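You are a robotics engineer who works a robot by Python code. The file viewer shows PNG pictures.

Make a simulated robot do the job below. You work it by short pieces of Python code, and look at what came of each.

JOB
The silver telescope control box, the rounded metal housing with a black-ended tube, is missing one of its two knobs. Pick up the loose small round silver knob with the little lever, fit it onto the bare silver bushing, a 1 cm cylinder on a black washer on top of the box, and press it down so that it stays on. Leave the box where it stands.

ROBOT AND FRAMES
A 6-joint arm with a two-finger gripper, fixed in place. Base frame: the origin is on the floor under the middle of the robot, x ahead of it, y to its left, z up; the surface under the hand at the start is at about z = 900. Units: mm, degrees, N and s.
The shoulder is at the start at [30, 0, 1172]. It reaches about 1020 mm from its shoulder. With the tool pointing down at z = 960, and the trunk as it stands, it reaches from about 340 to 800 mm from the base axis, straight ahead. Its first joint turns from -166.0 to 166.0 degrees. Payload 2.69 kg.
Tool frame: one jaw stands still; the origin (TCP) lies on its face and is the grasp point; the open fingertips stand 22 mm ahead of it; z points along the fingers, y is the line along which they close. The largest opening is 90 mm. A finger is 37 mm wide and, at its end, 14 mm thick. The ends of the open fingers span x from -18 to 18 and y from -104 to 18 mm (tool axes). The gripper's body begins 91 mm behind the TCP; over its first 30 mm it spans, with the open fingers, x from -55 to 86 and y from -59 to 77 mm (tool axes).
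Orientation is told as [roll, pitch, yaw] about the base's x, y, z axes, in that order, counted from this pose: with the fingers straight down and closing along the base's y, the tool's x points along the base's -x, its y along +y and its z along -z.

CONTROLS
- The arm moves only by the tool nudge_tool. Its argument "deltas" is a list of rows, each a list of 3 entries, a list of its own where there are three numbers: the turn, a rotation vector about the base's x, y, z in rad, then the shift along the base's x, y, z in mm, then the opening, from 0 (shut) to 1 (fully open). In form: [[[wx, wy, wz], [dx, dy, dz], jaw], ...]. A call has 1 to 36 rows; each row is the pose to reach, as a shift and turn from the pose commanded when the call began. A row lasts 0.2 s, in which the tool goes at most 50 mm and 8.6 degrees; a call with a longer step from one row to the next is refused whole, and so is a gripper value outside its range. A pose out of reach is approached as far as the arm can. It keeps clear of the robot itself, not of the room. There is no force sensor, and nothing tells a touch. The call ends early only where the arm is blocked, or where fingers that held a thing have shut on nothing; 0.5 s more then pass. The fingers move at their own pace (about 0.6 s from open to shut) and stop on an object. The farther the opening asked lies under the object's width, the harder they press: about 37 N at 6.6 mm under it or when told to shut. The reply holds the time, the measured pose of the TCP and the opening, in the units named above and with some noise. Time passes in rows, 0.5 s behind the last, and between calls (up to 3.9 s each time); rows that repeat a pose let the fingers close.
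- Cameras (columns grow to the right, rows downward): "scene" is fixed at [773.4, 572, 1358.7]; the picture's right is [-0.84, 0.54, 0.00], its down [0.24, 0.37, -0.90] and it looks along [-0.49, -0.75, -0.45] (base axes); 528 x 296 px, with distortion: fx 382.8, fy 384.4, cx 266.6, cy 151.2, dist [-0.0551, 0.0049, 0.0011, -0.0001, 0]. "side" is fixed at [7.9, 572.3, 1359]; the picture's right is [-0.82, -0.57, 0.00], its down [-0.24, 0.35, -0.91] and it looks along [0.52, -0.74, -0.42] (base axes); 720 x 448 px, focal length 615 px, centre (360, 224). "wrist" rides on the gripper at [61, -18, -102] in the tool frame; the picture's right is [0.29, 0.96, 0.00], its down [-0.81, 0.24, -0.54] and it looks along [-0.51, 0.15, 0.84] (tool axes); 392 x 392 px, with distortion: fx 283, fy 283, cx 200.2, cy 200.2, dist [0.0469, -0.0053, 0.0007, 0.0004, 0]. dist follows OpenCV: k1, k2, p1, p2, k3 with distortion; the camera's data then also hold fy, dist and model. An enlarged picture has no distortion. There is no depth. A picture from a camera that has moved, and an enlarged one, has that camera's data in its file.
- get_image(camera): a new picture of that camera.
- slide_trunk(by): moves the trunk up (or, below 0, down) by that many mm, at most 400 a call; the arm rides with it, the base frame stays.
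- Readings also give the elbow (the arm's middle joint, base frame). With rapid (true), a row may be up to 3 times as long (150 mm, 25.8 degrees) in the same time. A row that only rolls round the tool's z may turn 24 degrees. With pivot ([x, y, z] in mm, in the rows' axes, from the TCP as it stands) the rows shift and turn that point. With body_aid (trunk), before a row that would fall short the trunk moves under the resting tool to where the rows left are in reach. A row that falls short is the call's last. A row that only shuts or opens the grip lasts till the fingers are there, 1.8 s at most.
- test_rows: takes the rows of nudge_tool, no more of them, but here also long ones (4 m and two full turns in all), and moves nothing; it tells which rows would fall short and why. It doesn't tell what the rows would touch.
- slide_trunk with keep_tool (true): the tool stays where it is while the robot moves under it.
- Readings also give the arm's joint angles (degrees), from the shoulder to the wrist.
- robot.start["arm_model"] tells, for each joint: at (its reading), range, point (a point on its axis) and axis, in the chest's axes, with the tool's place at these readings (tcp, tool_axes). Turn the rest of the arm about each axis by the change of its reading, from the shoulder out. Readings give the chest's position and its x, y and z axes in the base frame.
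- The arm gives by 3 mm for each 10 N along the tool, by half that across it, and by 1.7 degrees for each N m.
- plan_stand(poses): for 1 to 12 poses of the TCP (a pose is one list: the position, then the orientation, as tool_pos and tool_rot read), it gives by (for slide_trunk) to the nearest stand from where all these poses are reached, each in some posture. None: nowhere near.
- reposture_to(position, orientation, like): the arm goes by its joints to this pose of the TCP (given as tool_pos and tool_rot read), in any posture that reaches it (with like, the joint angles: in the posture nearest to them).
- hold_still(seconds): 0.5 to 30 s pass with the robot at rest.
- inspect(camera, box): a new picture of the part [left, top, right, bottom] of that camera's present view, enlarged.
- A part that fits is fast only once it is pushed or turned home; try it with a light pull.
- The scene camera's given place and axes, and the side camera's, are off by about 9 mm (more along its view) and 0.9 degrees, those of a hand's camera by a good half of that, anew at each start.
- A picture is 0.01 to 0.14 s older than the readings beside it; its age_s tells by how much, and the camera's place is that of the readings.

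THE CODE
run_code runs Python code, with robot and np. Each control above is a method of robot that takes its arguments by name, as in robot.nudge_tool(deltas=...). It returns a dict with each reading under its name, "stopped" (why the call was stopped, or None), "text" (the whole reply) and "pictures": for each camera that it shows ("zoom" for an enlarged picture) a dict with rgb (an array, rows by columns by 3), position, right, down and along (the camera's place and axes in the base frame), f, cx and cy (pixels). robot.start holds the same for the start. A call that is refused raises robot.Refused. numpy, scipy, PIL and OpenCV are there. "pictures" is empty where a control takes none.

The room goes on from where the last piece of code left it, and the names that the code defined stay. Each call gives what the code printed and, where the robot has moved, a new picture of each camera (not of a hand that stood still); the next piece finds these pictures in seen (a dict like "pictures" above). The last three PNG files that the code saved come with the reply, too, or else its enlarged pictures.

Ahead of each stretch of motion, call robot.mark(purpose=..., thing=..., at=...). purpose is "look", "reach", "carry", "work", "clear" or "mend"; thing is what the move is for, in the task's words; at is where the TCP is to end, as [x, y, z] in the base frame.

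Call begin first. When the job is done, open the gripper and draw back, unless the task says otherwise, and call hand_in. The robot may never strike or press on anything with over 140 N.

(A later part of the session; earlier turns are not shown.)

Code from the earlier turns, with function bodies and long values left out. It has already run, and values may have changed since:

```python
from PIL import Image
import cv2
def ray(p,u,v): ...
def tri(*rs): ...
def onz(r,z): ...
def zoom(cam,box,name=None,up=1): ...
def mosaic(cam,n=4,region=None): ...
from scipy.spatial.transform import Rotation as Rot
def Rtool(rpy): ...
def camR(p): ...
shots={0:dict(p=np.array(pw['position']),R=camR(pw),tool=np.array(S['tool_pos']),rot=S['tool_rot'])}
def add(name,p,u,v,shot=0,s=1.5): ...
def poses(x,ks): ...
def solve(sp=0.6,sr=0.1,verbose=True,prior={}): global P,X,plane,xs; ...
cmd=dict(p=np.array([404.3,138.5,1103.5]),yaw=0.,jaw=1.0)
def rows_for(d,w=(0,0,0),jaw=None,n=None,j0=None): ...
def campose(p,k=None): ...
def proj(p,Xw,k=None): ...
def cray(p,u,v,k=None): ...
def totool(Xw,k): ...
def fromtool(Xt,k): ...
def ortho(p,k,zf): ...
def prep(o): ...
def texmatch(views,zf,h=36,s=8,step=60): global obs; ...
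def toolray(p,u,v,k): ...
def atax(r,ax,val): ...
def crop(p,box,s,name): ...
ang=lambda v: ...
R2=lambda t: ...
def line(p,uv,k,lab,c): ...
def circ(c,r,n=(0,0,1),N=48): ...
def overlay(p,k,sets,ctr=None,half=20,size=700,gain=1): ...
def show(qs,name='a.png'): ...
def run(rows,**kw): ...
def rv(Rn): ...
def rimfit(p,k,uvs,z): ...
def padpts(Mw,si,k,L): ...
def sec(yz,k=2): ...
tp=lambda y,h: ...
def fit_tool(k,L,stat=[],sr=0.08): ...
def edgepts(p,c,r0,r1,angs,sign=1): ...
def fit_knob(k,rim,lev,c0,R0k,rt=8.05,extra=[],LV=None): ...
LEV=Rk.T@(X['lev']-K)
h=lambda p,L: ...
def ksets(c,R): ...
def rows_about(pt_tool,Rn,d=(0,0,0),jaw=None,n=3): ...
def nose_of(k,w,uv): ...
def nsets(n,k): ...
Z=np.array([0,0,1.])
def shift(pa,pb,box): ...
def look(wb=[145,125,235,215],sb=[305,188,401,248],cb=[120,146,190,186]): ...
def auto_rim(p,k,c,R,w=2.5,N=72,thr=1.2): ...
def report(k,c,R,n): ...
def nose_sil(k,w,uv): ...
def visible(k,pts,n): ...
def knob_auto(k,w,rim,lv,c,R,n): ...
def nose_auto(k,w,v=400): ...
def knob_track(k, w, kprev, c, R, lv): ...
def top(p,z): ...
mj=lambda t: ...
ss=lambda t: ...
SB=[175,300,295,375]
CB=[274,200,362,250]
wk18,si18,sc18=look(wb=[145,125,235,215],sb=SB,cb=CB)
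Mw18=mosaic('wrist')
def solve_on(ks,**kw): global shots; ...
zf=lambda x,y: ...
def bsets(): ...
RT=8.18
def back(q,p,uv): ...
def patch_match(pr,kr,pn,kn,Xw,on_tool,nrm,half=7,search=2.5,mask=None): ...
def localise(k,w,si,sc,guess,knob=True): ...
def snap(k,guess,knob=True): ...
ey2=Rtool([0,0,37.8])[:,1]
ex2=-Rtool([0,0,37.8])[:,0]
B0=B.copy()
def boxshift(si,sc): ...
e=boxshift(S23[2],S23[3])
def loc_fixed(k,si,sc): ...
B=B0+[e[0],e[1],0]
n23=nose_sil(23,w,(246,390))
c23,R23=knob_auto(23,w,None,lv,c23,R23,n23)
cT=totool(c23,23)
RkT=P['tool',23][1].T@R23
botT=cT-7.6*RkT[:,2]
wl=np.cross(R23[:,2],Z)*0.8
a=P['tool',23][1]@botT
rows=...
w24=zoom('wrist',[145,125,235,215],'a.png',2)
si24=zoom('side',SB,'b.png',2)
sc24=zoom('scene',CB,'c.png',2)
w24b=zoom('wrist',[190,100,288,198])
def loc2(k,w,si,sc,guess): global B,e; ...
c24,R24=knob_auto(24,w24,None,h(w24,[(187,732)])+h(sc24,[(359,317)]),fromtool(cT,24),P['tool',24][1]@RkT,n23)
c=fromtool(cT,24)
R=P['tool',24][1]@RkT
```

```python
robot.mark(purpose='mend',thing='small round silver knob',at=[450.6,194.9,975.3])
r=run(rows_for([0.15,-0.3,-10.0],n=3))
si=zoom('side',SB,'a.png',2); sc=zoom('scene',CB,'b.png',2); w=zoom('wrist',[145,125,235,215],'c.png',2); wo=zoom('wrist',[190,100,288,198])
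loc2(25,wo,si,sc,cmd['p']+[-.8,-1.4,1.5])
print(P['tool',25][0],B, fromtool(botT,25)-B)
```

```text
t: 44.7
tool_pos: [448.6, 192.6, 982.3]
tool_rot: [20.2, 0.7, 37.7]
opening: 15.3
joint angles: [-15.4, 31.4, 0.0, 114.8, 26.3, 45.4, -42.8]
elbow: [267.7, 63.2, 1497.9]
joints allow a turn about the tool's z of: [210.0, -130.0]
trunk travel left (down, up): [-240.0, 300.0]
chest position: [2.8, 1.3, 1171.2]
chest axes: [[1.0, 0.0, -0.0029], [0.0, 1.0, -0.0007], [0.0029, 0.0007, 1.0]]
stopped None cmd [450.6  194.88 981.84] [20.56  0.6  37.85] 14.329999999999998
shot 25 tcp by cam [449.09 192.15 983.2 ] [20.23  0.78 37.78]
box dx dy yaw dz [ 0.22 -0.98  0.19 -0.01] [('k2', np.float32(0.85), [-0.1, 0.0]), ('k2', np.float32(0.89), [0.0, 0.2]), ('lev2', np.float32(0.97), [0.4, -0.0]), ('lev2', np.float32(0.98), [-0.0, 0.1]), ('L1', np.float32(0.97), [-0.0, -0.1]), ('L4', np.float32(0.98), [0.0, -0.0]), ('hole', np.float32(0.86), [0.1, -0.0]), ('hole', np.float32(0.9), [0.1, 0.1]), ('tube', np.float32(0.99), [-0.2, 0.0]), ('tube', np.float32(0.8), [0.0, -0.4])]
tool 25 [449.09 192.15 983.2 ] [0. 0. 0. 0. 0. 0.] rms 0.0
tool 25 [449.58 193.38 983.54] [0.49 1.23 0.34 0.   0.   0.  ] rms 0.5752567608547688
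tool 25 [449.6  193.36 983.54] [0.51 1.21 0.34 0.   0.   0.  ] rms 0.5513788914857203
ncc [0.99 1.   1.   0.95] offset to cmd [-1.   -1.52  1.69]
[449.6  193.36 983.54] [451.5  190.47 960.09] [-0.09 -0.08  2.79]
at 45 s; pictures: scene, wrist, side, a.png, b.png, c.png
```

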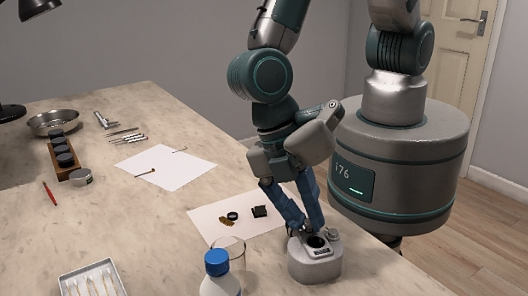

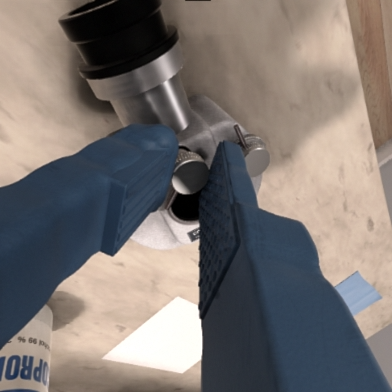

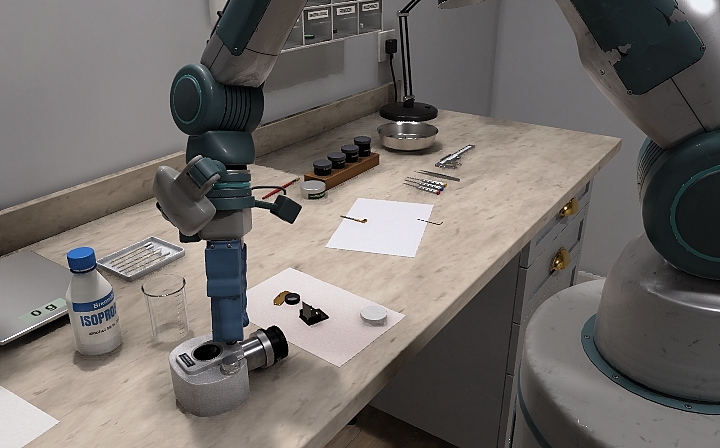

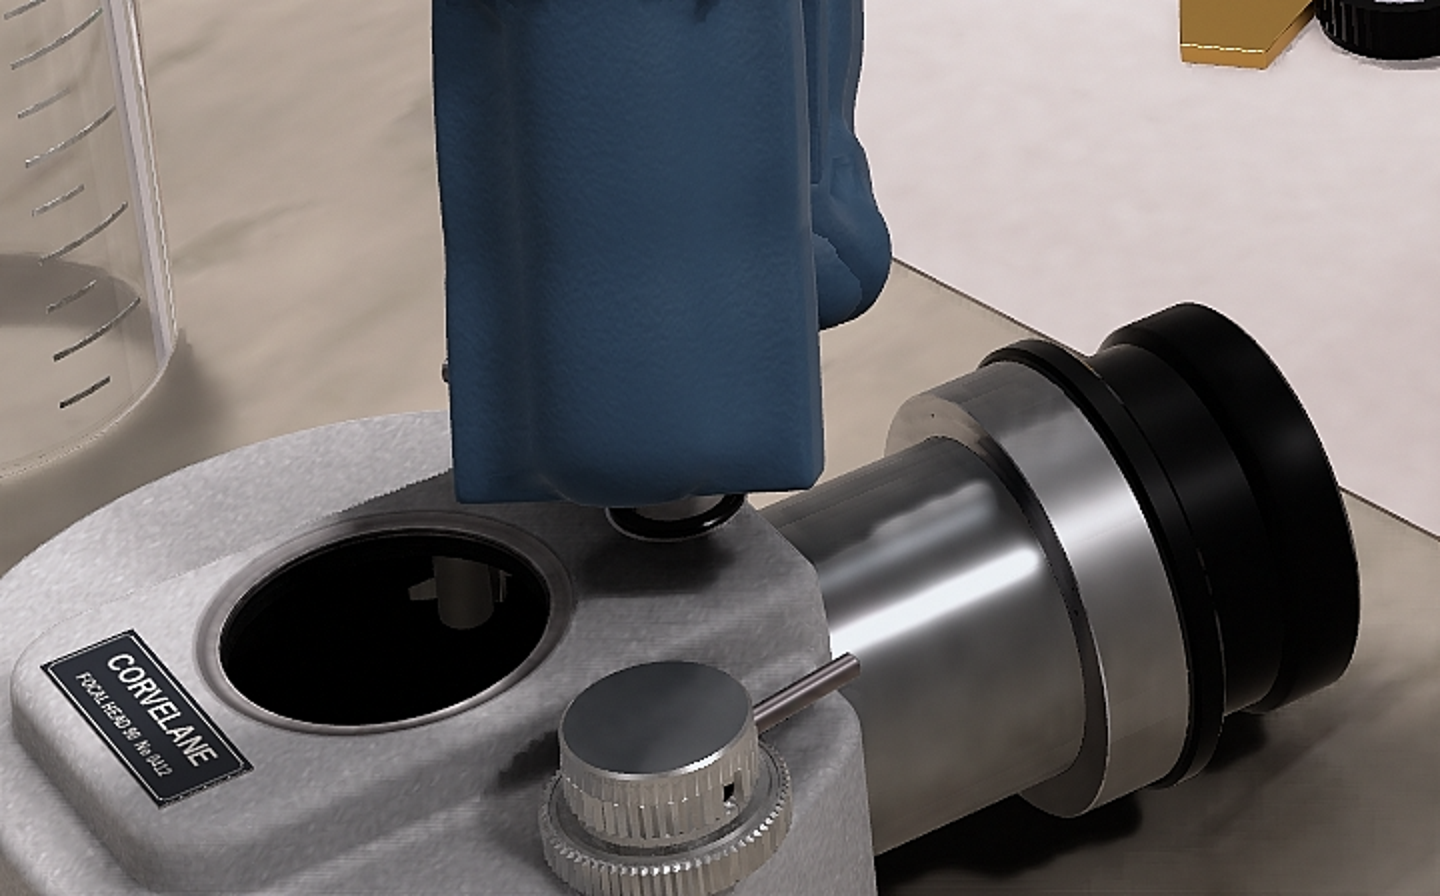

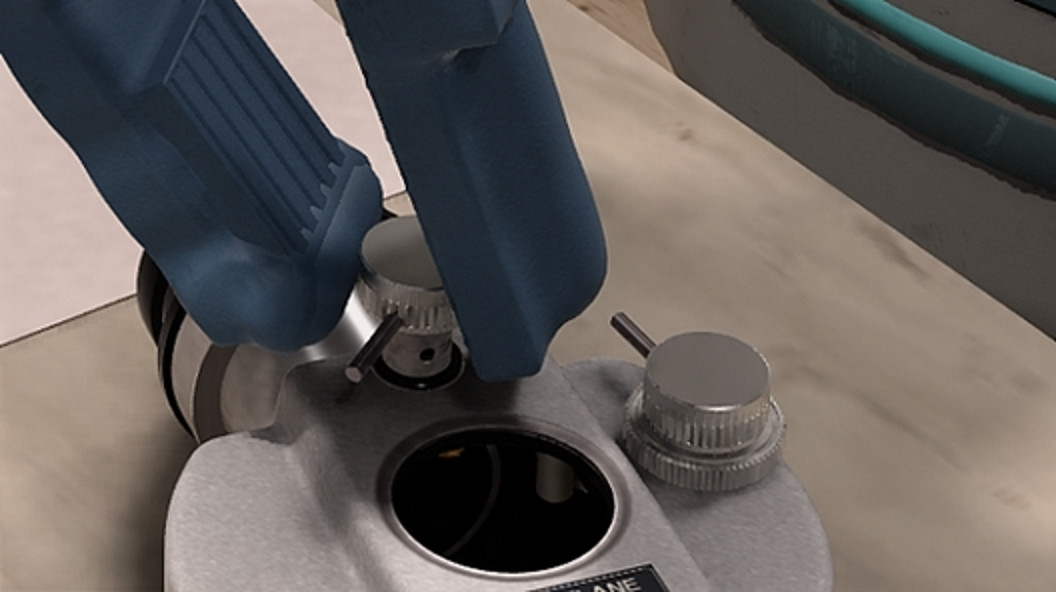

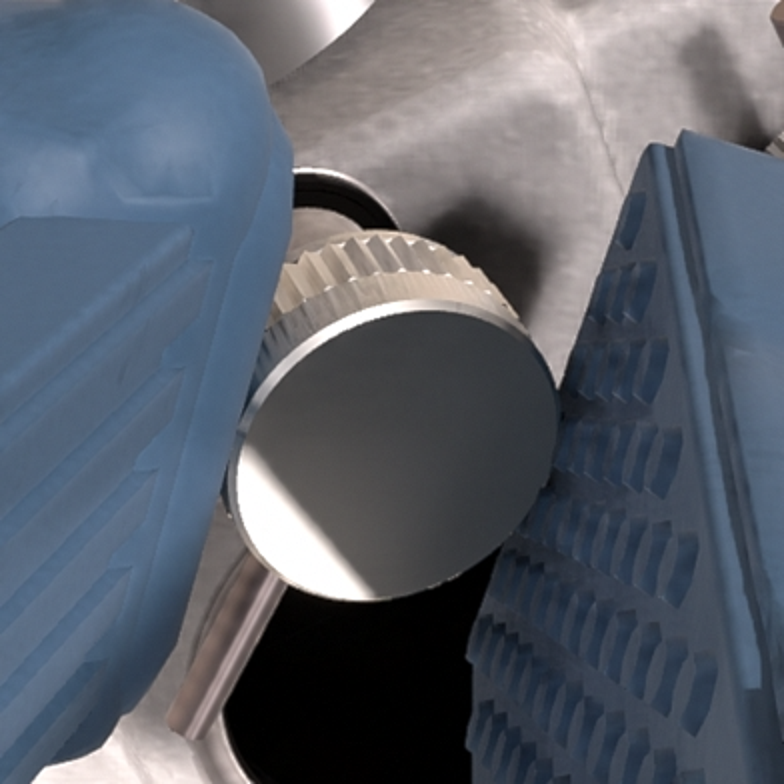

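```python
robot.mark(purpose='carry',thing='small round silver knob',at=[450.7,195.0,974.3])
r=run(rows_for([0.05,0.08,-7.5],n=4))
si=zoom('side',SB,'a.png',2); sc=zoom('scene',CB,'b.png',2); w=zoom('wrist',[145,125,235,215],'c.png',2); wo=zoom('wrist',[190,100,288,198])
loc2(26,wo,si,sc,cmd['p']+[-.9,-1.5,1.6])
print(P['tool',26][0],B, fromtool(botT,26)-B)
```

```text
t: 45.7
tool_pos: [450.0, 192.3, 975.5]
tool_rot: [20.2, 0.7, 37.7]
opening: 15.3
joint angles: [-15.4, 32.2, 0.0, 114.8, 26.6, 44.6, -43.3]
elbow: [268.6, 67.0, 1495.7]
joints allow a turn about the tool's z of: [210.0, -130.0]
trunk travel left (down, up): [-240.0, 300.0]
chest position: [2.8, 1.3, 1171.2]
chest axes: [[1.0, 0.0, -0.0029], [0.0, 1.0, -0.0007], [0.0029, 0.0007, 1.0]]
stopped None cmd [450.65 194.96 974.34] [20.56  0.6  37.85] 14.329999999999998
shot 26 tcp by cam [450.13 193.31 975.58] [20.15  0.72 37.78]
box dx dy yaw dz [ 0.38 -1.03  0.29 -0.01] [('k2', np.float32(0.78), [-0.1, -0.0]), ('k2', np.float32(0.87), [-0.0, 0.1]), ('lev2', np.float32(0.97), [0.3, 0.1]), ('lev2', np.float32(0.75), [-0.7, -0.7]), ('L1', np.float32(0.98), [-0.0, -0.1]), ('L4', np.float32(0.98), [-0.0, 0.0]), ('hole', np.float32(0.8), [0.1, -0.1]), ('hole', np.float32(0.81), [0.1, 0.2]), ('tube', np.float32(0.99), [-0.2, 0.1]), ('tube', np.float32(0.45), [0.2, -2.9])]
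tool 26 [450.13 193.31 975.58] [0. 0. 0. 0. 0. 0.] rms 0.0
tool 26 [449.95 193.64 975.91] [-0.18  0.33  0.32  0.    0.    0.  ] rms 0.43558195517855863
tool 26 [449.94 193.65 975.92] [-0.19  0.34  0.34  0.    0.    0.  ] rms 0.4469970330000908
ncc [0.99 0.99 0.99 0.91] offset to cmd [-0.71 -1.3   1.58]
[449.94 193.65 975.92] [451.66 190.41 960.09] [ 0.13  0.26 -4.82]
at 46 s; pictures: scene, wrist, side, a.png, b.png, c.png
```

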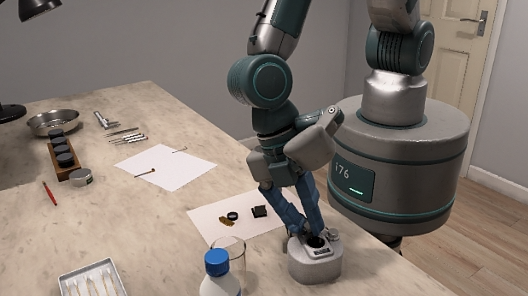

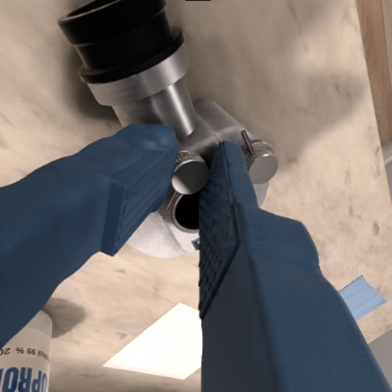

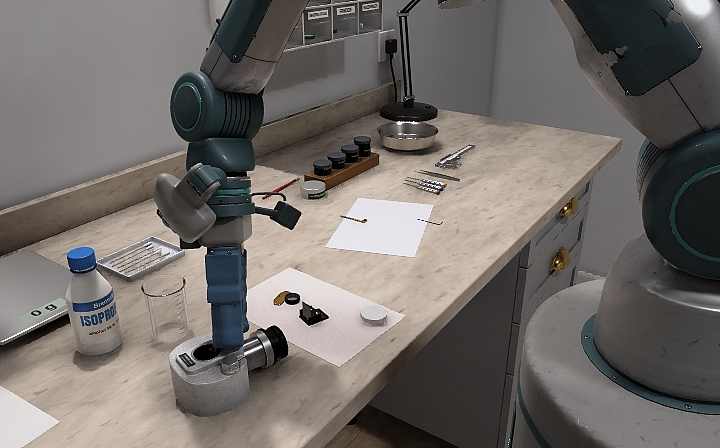

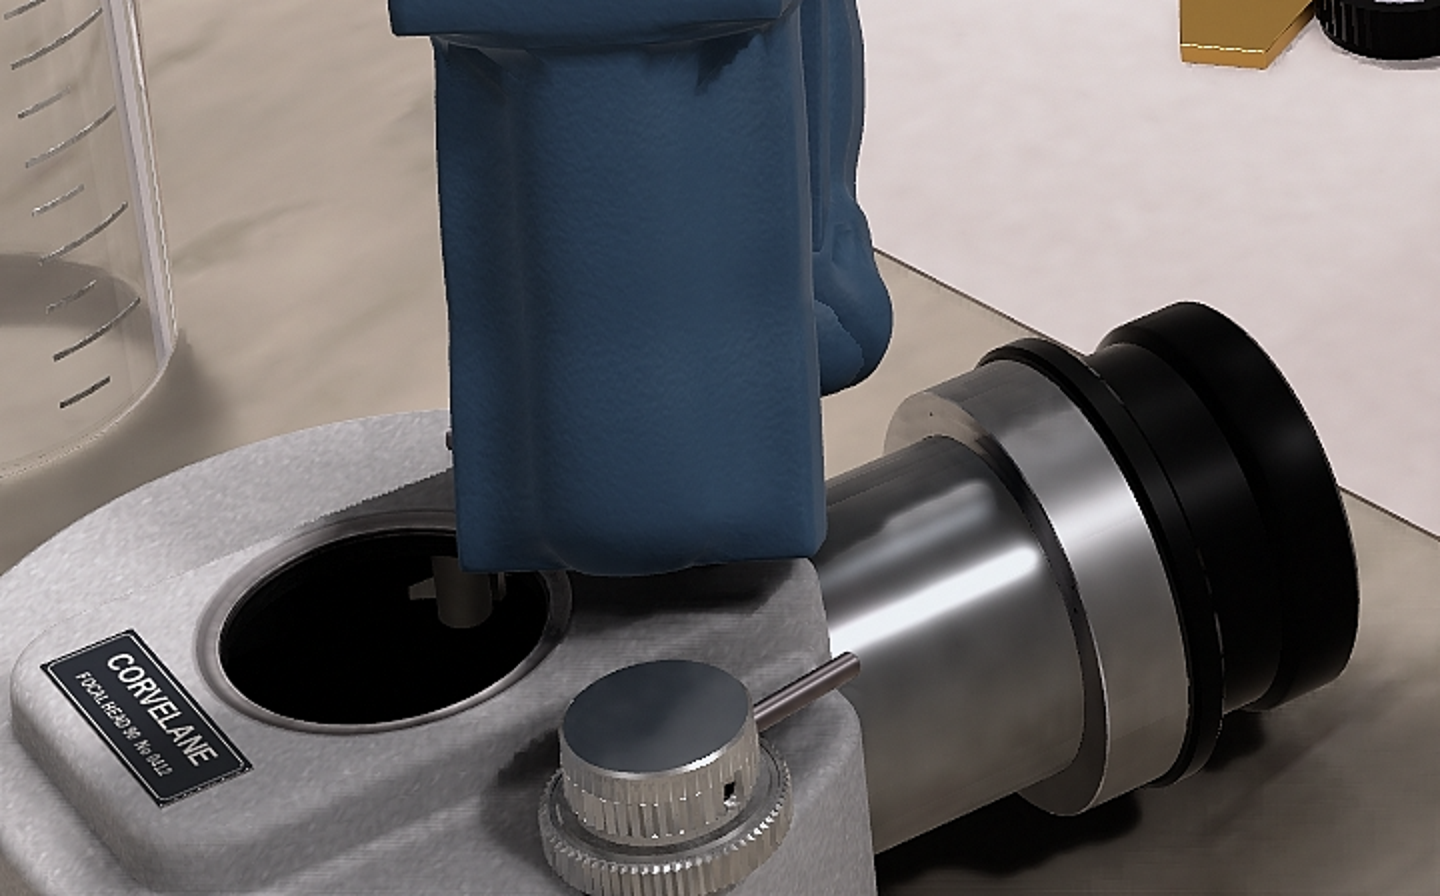

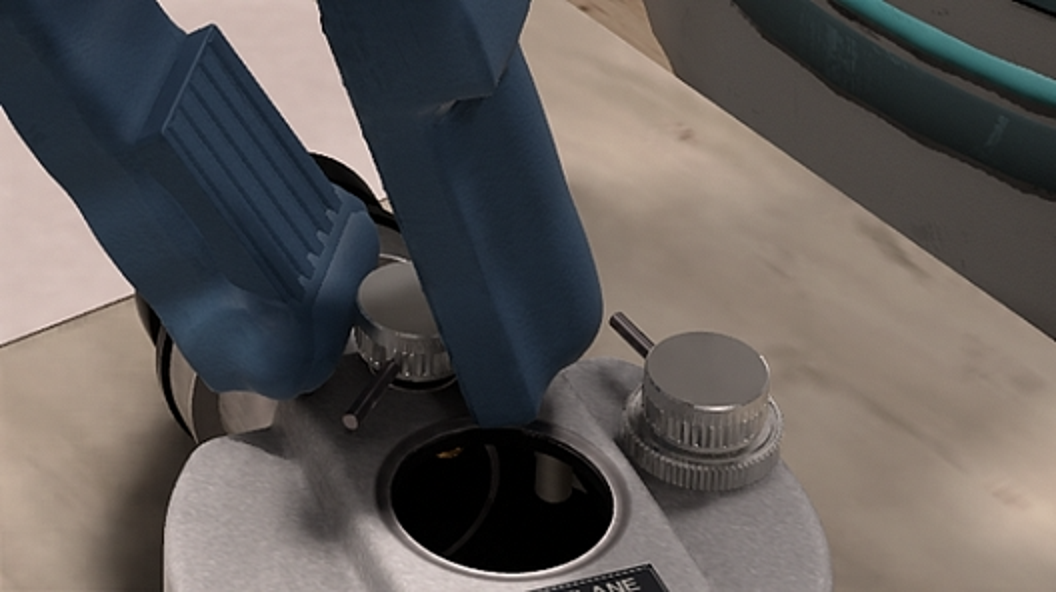

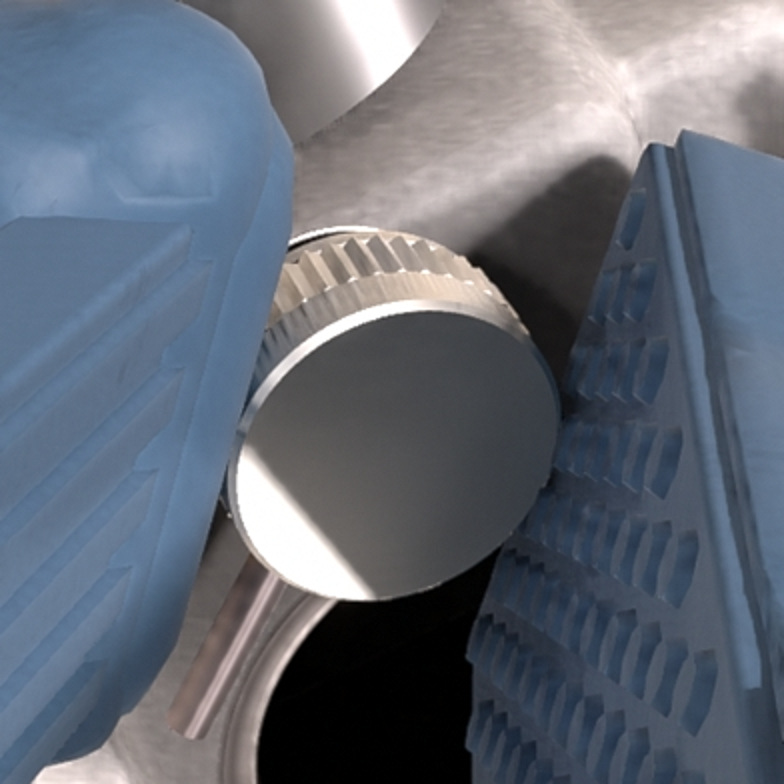

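```python
Rn=Rtool([16.4,0.0,37.85])
print(Rn, cmd['R'])
off=np.array([-0.8,-1.4,1.6])
tipT=np.array([0,0.8,22.])
t,Q=P['tool',26]
Qn=Rot.from_rotvec(rv(Rn)).as_matrix()@Q
tip0=t+Q@tipT
goal=np.array([B[0],B[1],964.6])
d=goal-tip0
print('tip0',tip0,'d',d,d@ey2,d@ex2)
wv=rv(Rn);a=cmd['R']@tipT;J=17.4/90
rows=[[[0,0,0],[0,0,0],J]]
for sz,sl,sw in [(0.22,0,0.05),(0.65,0,0.25),(1.0,0.12,0.55),(1.08,0.5,0.8),(1.04,0.87,0.95),(1,1,1)]:
    w_=wv*sw;dd=np.array([d[0]*sl,d[1]*sl,d[2]*sz])+a-Rot.from_rotvec(w_).apply(a)
    rows.append([w_.tolist(),dd.tolist(),J])
for q in rows:
    Qq=Rot.from_rotvec(q[0]).as_matrix()@Q;tq=t+q[1]
    n_=tq+Qq@[0,-24.35,8.8]-B;f_=tq+Qq@[0,-.3,22]-B
    print(np.round(q[1],2),'nose c',round(n_@ey2,2),round(n_[2],2),'tip',round(f_@ey2,2),round(f_[2],2))
```

```text
[[-0.79 -0.59 -0.17]
 [-0.61  0.76  0.22]
 [ 0.    0.28 -0.96]] [[-0.79 -0.57 -0.22]
 [-0.61  0.74  0.27]
 [ 0.01  0.35 -0.94]]
tip0 [444.63 200.08 955.54] d [ 7.03 -9.66  9.06] -11.943278549478197 -0.36990486809996337
[0 0 0] nose c -16.21 -0.82 tip 10.91 -4.93
[-0.05  0.05  2.02] nose c -16.2 1.27 tip 10.91 -2.93
[-0.27  0.26  6.04] nose c -16.14 5.58 tip 10.9 0.98
[ 0.25 -0.58  9.38] nose c -17.48 9.36 tip 9.46 4.17
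[ 2.65 -3.99 10.24] nose c -21.93 10.59 tip 4.92 4.92
[ 5.08 -7.41  9.96] nose c -26.29 10.54 tip 0.49 4.57
[ 5.94 -8.61  9.62] nose c -27.82 10.28 tip -1.06 4.21
at 46 s; pictures: none, as the robot has not moved
```

```python
robot.mark(purpose='reach',thing='top of the small round silver knob',at=(cmd['p']+rows[-1][1]).round(1).tolist())
r=run(rows)
si=zoom('side',SB,'a.png',2); sc=zoom('scene',CB,'b.png',2); w=zoom('wrist',[145,125,235,215],'c.png',2); wo=zoom('wrist',[200,100,298,198])
loc2(27,wo,si,sc,cmd['p']+[-.8,-1.4,1.6])
print(P['tool',27][0],B, fromtool(tipT,27)-B)
```

```text
t: 47.6
tool_pos: [456.5, 184.4, 985.6]
tool_rot: [16.3, 0.0, 37.7]
opening: 18.7
joint angles: [-15.8, 30.1, 0.0, 115.5, 22.6, 42.7, -39.8]
elbow: [258.9, 65.1, 1503.5]
joints allow a turn about the tool's z of: [210.0, -130.0]
trunk travel left (down, up): [-240.0, 300.0]
chest position: [2.7, 1.3, 1171.2]
chest axes: [[1.0, 0.0, -0.0028], [0.0, 1.0, -0.0007], [0.0028, 0.0007, 1.0]]
stopped None cmd [456.59 186.34 983.96] [16.4   0.   37.85] 17.4
shot 27 tcp by cam [456.16 185.8  985.64] [16.25  0.06 37.7 ]
box dx dy yaw dz [ 0.49 -1.09  0.39 -0.02] [('k2', np.float32(0.89), [-0.2, 0.1]), ('k2', np.float32(0.87), [0.0, 0.0]), ('lev2', np.float32(0.97), [0.3, -0.1]), ('lev2', np.float32(0.98), [-0.2, 0.0]), ('L1', np.float32(0.97), [0.1, -0.1]), ('L4', np.float32(0.99), [-0.1, -0.0]), ('hole', np.float32(0.86), [0.2, -0.1]), ('hole', np.float32(0.87), [0.1, 0.2]), ('tube', np.float32(0.99), [-0.5, 0.2]), ('tube', np.float32(0.47), [0.3, -2.2])]
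tool 27 [456.16 185.8  985.64] [0. 0. 0. 0. 0. 0.] rms 0.0
tool 27 [455.81 184.94 986.06] [-0.34 -0.85  0.42 -0.    0.    0.  ] rms 0.4563352359089887
tool 27 [455.81 184.94 986.05] [-0.34 -0.86  0.41 -0.    0.    0.  ] rms 0.4885623055797217
ncc [0.99 1.   1.   0.95] offset to cmd [-0.78 -1.4   2.09]
[455.81 184.94 986.05] [451.77 190.36 960.09] [-0.21  0.05  5.06]
at 48 s; pictures: scene, wrist, side, a.png, b.png, c.png
```

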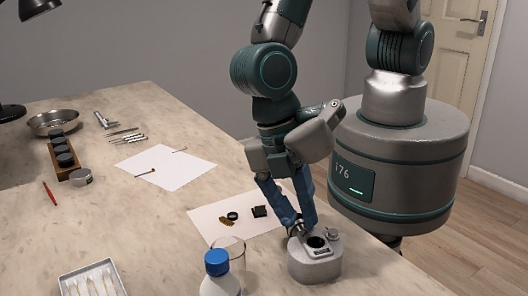

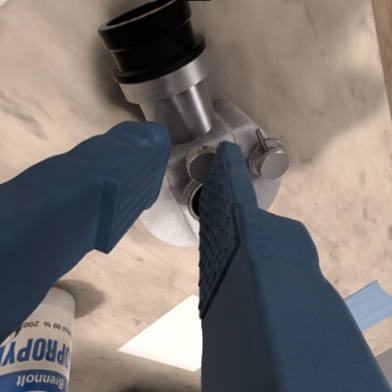

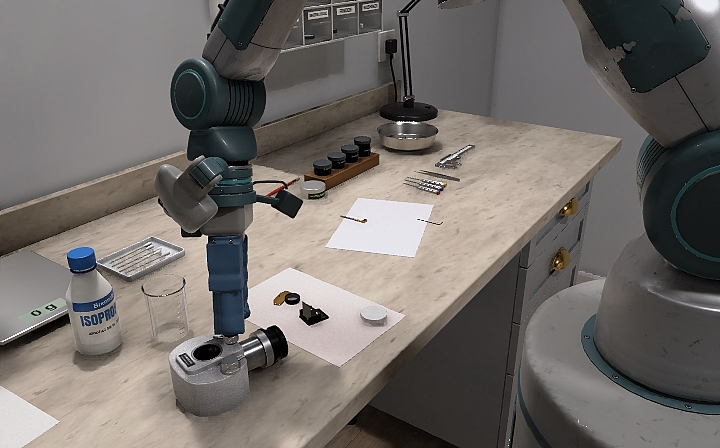

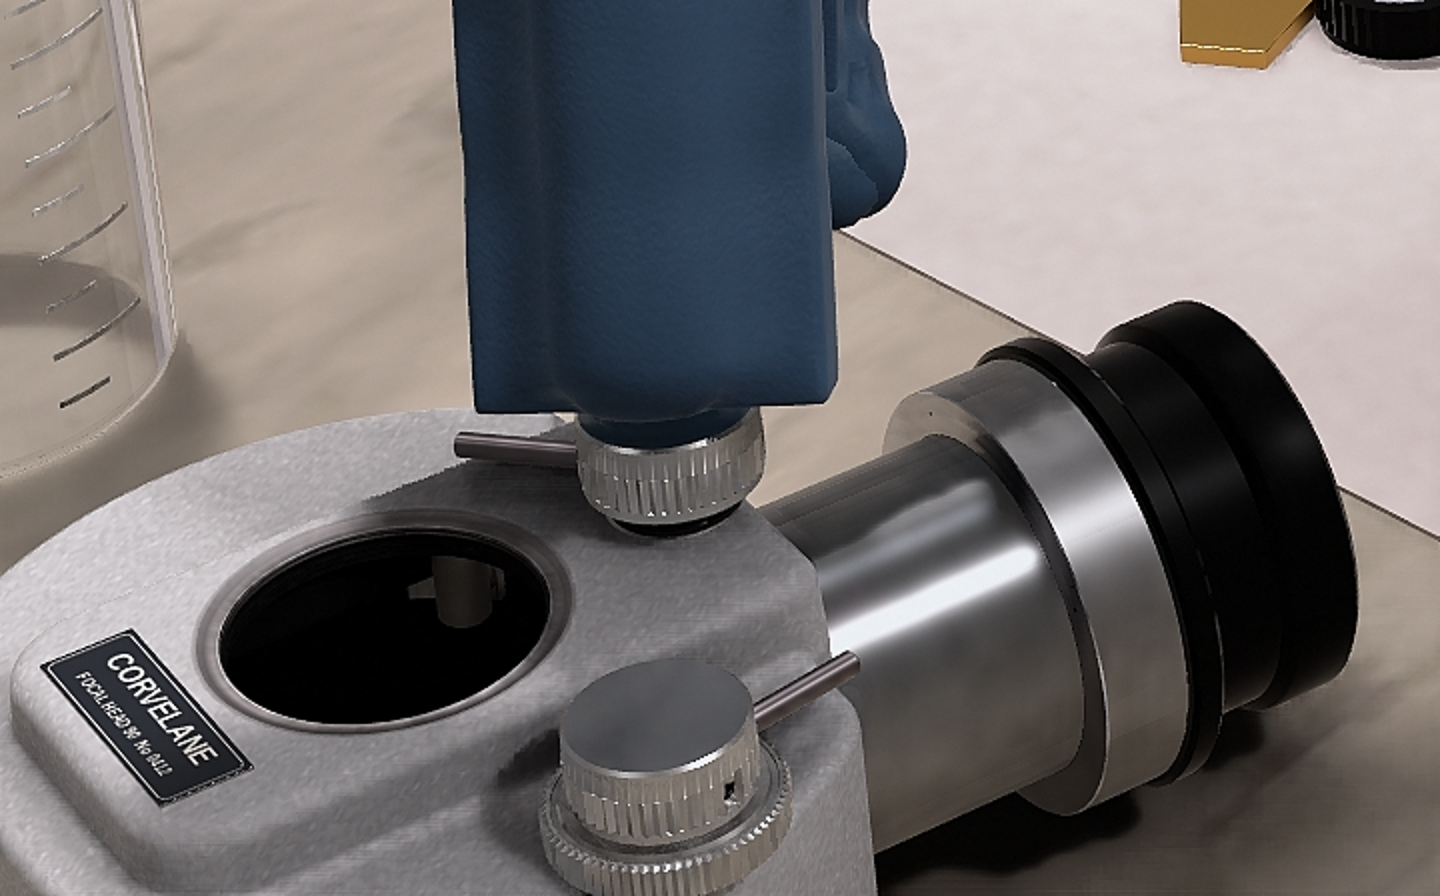

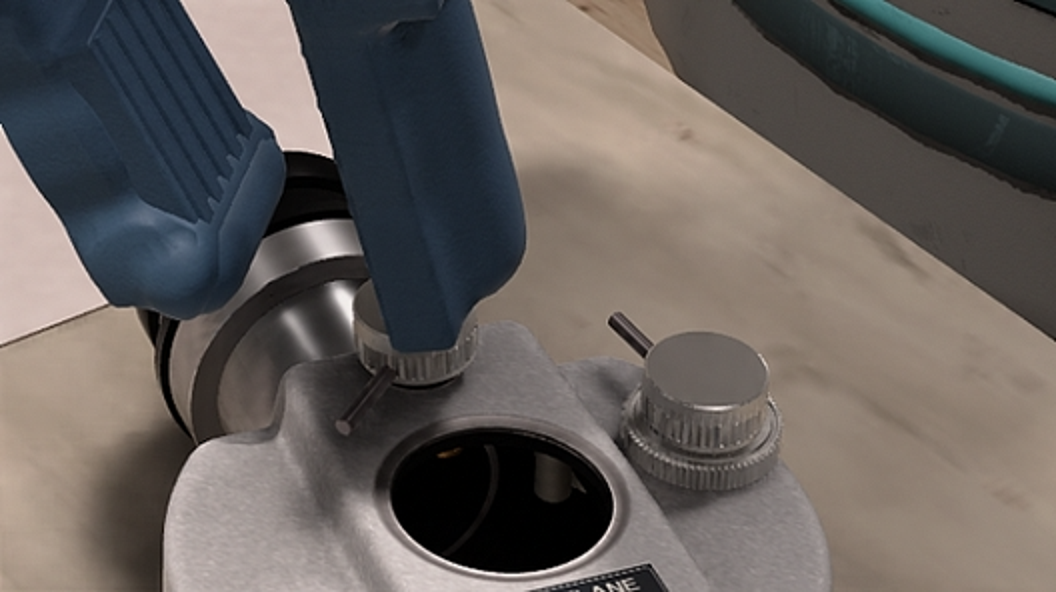

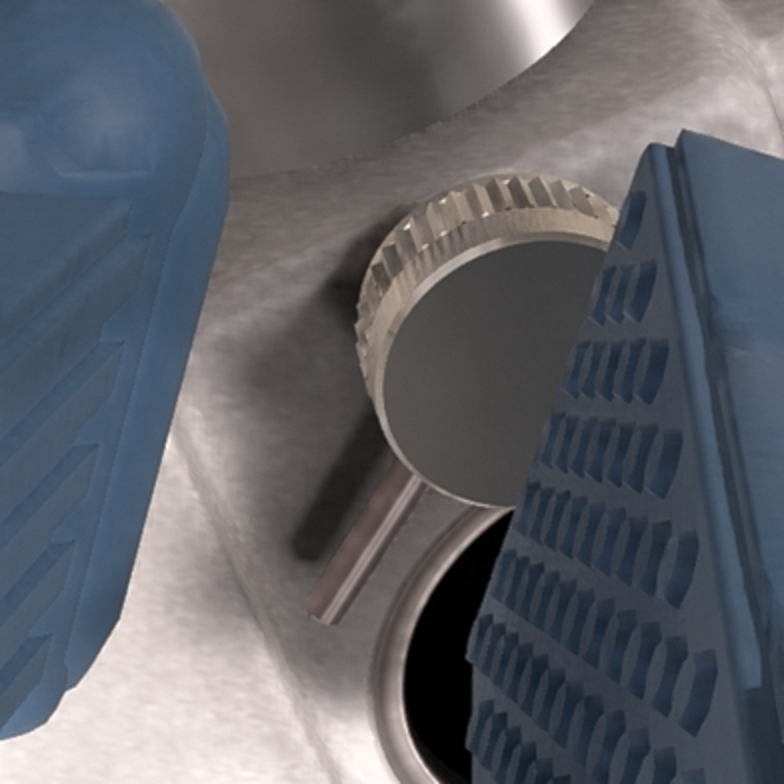

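```python
si27,sc27,w27=si,sc,w
print(LEV)
c26=fromtool(cT,26);R26=P['tool',26][1]@RkT
print(c26,R26)
rim=h(w,[(600,240),(560,234),(500,241),(450,268),(410,313),(384,370),(388,430),(410,470),(450,498),(495,508)])
lv=h(w,[(320,617)])+h(si,[(456,444)])+h(sc,[(344,428)])
c27,R27=fit_knob(27,rim,lv,c26-Z,R26,rt=RT)
print(c27-B,R27[:,2])
show([overlay(p,27,ksets(c27,R27),c27,22,600) for p in (si,sc,w)],'a.png')
```

```text
[21.73 -0.04 -6.08]
[451.71 190.78 962.87] [[ 0.89 -0.45 -0.01]
 [ 0.45  0.89  0.01]
 [ 0.   -0.02  1.  ]]
knob [452.04 190.36 961.08] rpy [ 1.75 -1.27 24.15] sd [0.04 0.12 0.2  0.7  0.59 0.45] rms 2.4155464806041875 in tool [-0.36 -0.65 25.82]
[0.27 0.01 0.99] [-0.01 -0.04  1.  ]
at 48 s; pictures: a.png
```

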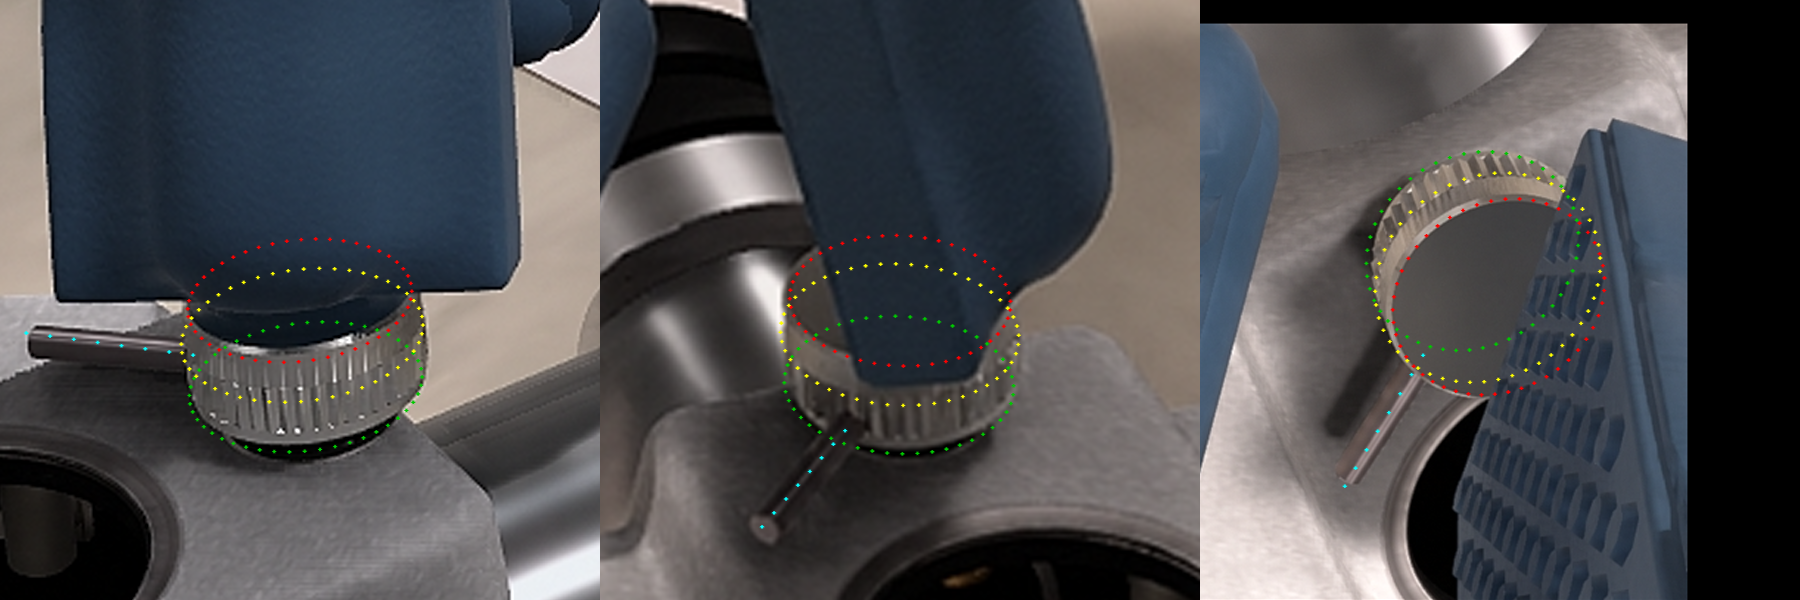

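```python
J=cmd['jaw'];rows=[]
for dz,dy in [(1.3,0.6),(3.0,1.0),(5.5,1.25),(8.5,1.6),(11.3,1.95),(13.0,2.15),(13.5,2.2)]:
    rows.append([[0,0,0],(ey2*dy-Z*dz).tolist(),J])
robot.mark(purpose='work',thing='small round silver knob',at=(cmd['p']+rows[-1][1]).round(1).tolist())
r=run(rows)
si=zoom('side',SB,'a.png',2); sc=zoom('scene',CB,'b.png',2); w=zoom('wrist',[145,125,235,215],'c.png',2); wo=zoom('wrist',[200,100,298,198])
si28,sc28,w28=si,sc,w
loc2(28,wo,si,sc,P['tool',27][0]+ey2-3.8*Z)
print(P['tool',28][0],B, fromtool([0,-.3,22],28)-B)
```

```text
t: 49.1
tool_pos: [454.9, 185.3, 982.3]
tool_rot: [16.6, -0.1, 37.8]
opening: 18.7
joint angles: [-15.8, 30.9, 0.0, 115.3, 23.2, 42.3, -40.5]
elbow: [263.1, 65.9, 1501.6]
joints allow a turn about the tool's z of: [210.0, -130.0]
trunk travel left (down, up): [-240.0, 300.0]
chest position: [2.4, 0.2, 1170.4]
chest axes: [[1.0, 0.0, -0.0011], [0.0, 1.0, 0.0001], [0.0011, -0.0001, 1.0]]
stopped None cmd [455.24 188.08 970.46] [16.4   0.   37.85] 17.4
shot 28 tcp by cam [456.53 185.26 982.01] [16.47 -0.21 37.74]
box dx dy yaw dz [ 0.46 -1.08  0.36 -0.  ] [('k2', np.float32(0.89), [-0.2, 0.1]), ('k2', np.float32(0.87), [0.1, 0.0]), ('lev2', np.float32(0.97), [0.3, -0.0]), ('lev2', np.float32(0.98), [-0.1, -0.0]), ('L1', np.float32(0.97), [0.1, -0.1]), ('L4', np.float32(0.98), [-0.0, -0.1]), ('hole', np.float32(0.85), [0.0, -0.1]), ('hole', np.float32(0.82), [0.1, 0.1]), ('tube', np.float32(0.99), [-0.1, 0.2]), ('tube', np.float32(0.24), [-3.3, -10.6])]
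tool 28 [456.53 185.26 982.01] [0. 0. 0. 0. 0. 0.] rms 0.0
tool 28 [455.44 185.73 982.06] [-1.09  0.46  0.05 -0.    0.01  0.  ] rms 0.5295427836506421
tool 28 [455.43 185.72 982.06] [-1.1   0.45  0.05 -0.    0.01  0.  ] rms 0.5061254416259481
ncc [0.99 1.   1.   0.94] offset to cmd [ 0.19 -2.37 11.6 ]
[455.43 185.72 982.06] [451.74 190.36 960.09] [0.11 0.1  0.78]
at 49 s; pictures: scene, wrist, side, a.png, b.png, c.png
```

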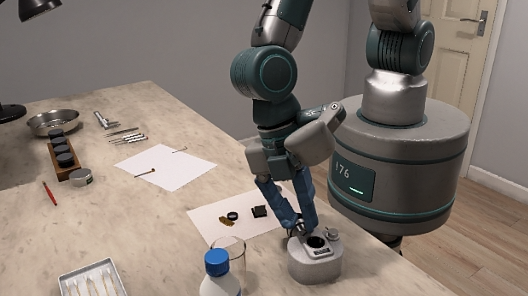

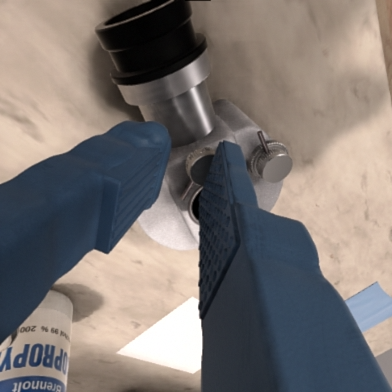

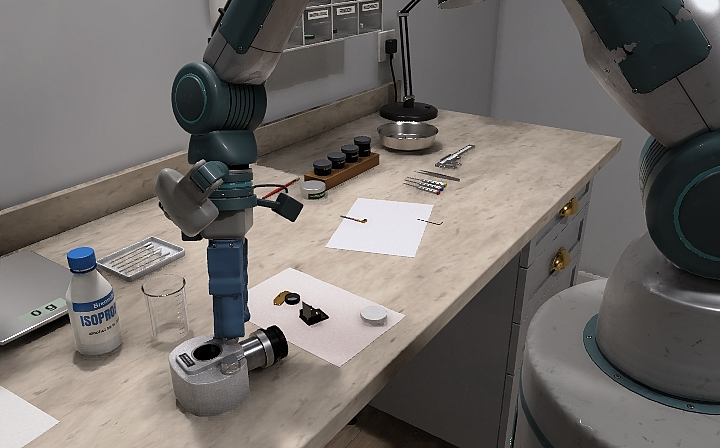

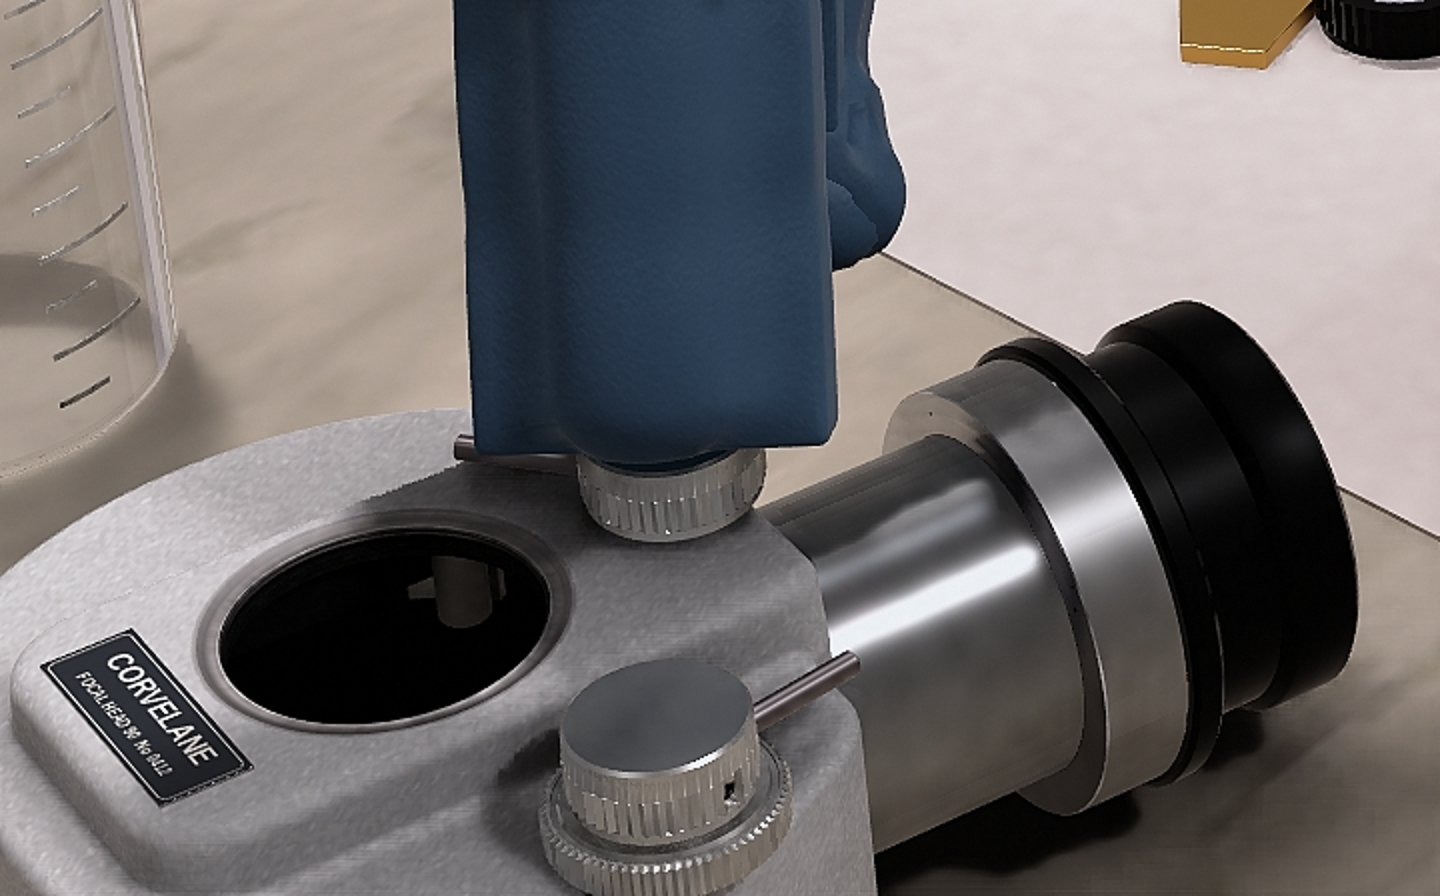

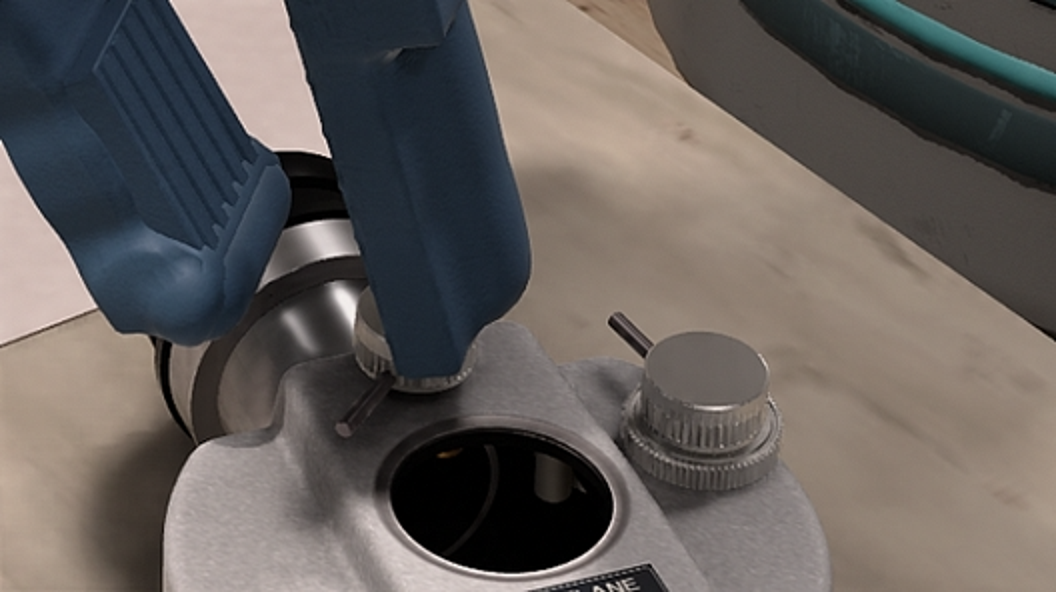

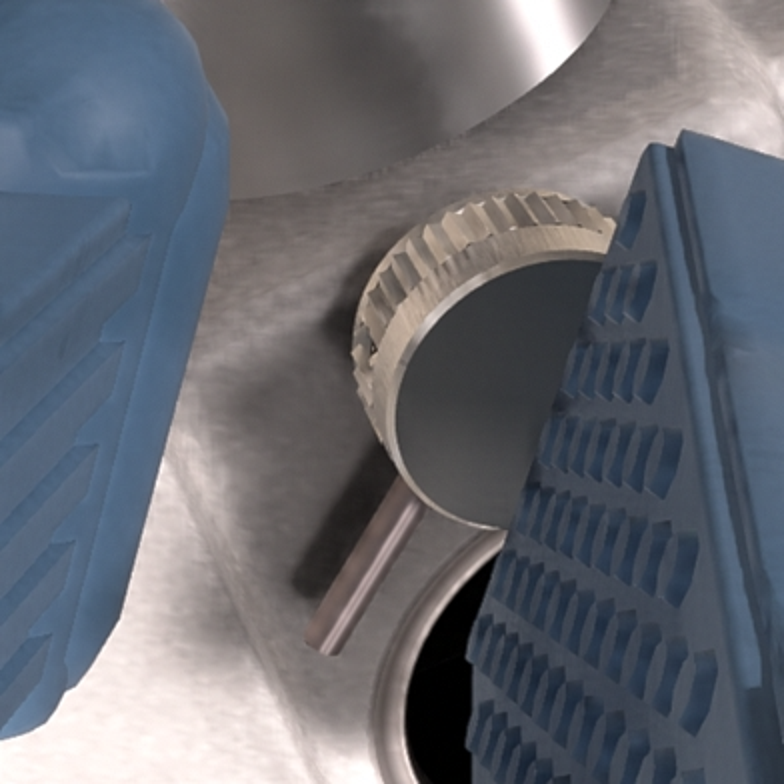

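```python
def up(p,ctr,half,name=None,s=8,g=1.4):
    u,v=np.array(ctr)//2;im=p['rgb'][v-half:v+half,u-half-20:u+half+10]
    im=cv2.resize(im,None,fx=s,fy=s,interpolation=cv2.INTER_CUBIC);return (255*(im/255.)**(1/g)).astype(np.uint8)
Image.fromarray(np.hstack([up(si27,(640,470),80,s=5),up(si28,(640,470),80,s=5)])).save('b.png')
rim27=h(w27,[(600,240),(560,234),(500,241),(450,268),(410,313),(384,370),(388,430),(410,470),(450,498),(495,508)])+h(si27,[(600,440),(640,449),(680,448),(720,438)])
lv27=h(w27,[(320,617)])+h(si27,[(458,444)])+h(sc27,[(344,428)])
c27,R27=fit_knob(27,rim27,lv27,c26-Z,R26,rt=RT)
rim28=h(w28,[(600,255),(560,252),(500,265),(450,297),(412,345),(395,400),(400,460),(425,502),(460,524),(495,529)])+h(si28,[(610,467),(640,473),(680,471),(720,459)])
lv28=h(w28,[(320,648)])+h(si28,[(458,446)])+h(sc28,[(344,430)])
c28,R28=fit_knob(28,rim28,lv28,c26-Z,R26,rt=RT)
print(c27-B,R27[:,2]@ey2,R27[:,2]@ex2);print(c28-B,R28[:,2]@ey2,R28[:,2]@ex2)
show([overlay(p,28,ksets(c28,R28),c28,22,600) for p in (si28,sc28,w28)],'a.png')
show([overlay(p,27,ksets(c27,R27),c27,22,600) for p in (si27,sc27,w27)],'c.png')
```

```text
knob [451.92 190.14 961.7 ] rpy [ 5.35 -0.26 23.22] sd [0.02 0.06 0.05 0.56 0.29 0.4 ] rms 2.5187136738900375 in tool [-0.12 -0.58 25.2 ]
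knob [451.66 190.68 960.21] rpy [ 0.72 -2.27 23.39] sd [0.02 0.07 0.05 0.66 0.34 0.44] rms 2.221600878304296 in tool [ 0.02 -0.21 22.72]
[ 0.17 -0.23  1.6 ] -0.08905961115329683 -0.027774912832138954
[-0.08  0.32  0.12] -0.0022886696498175887 -0.04151603673538257
at 49 s; pictures: b.png, a.png, c.png
```

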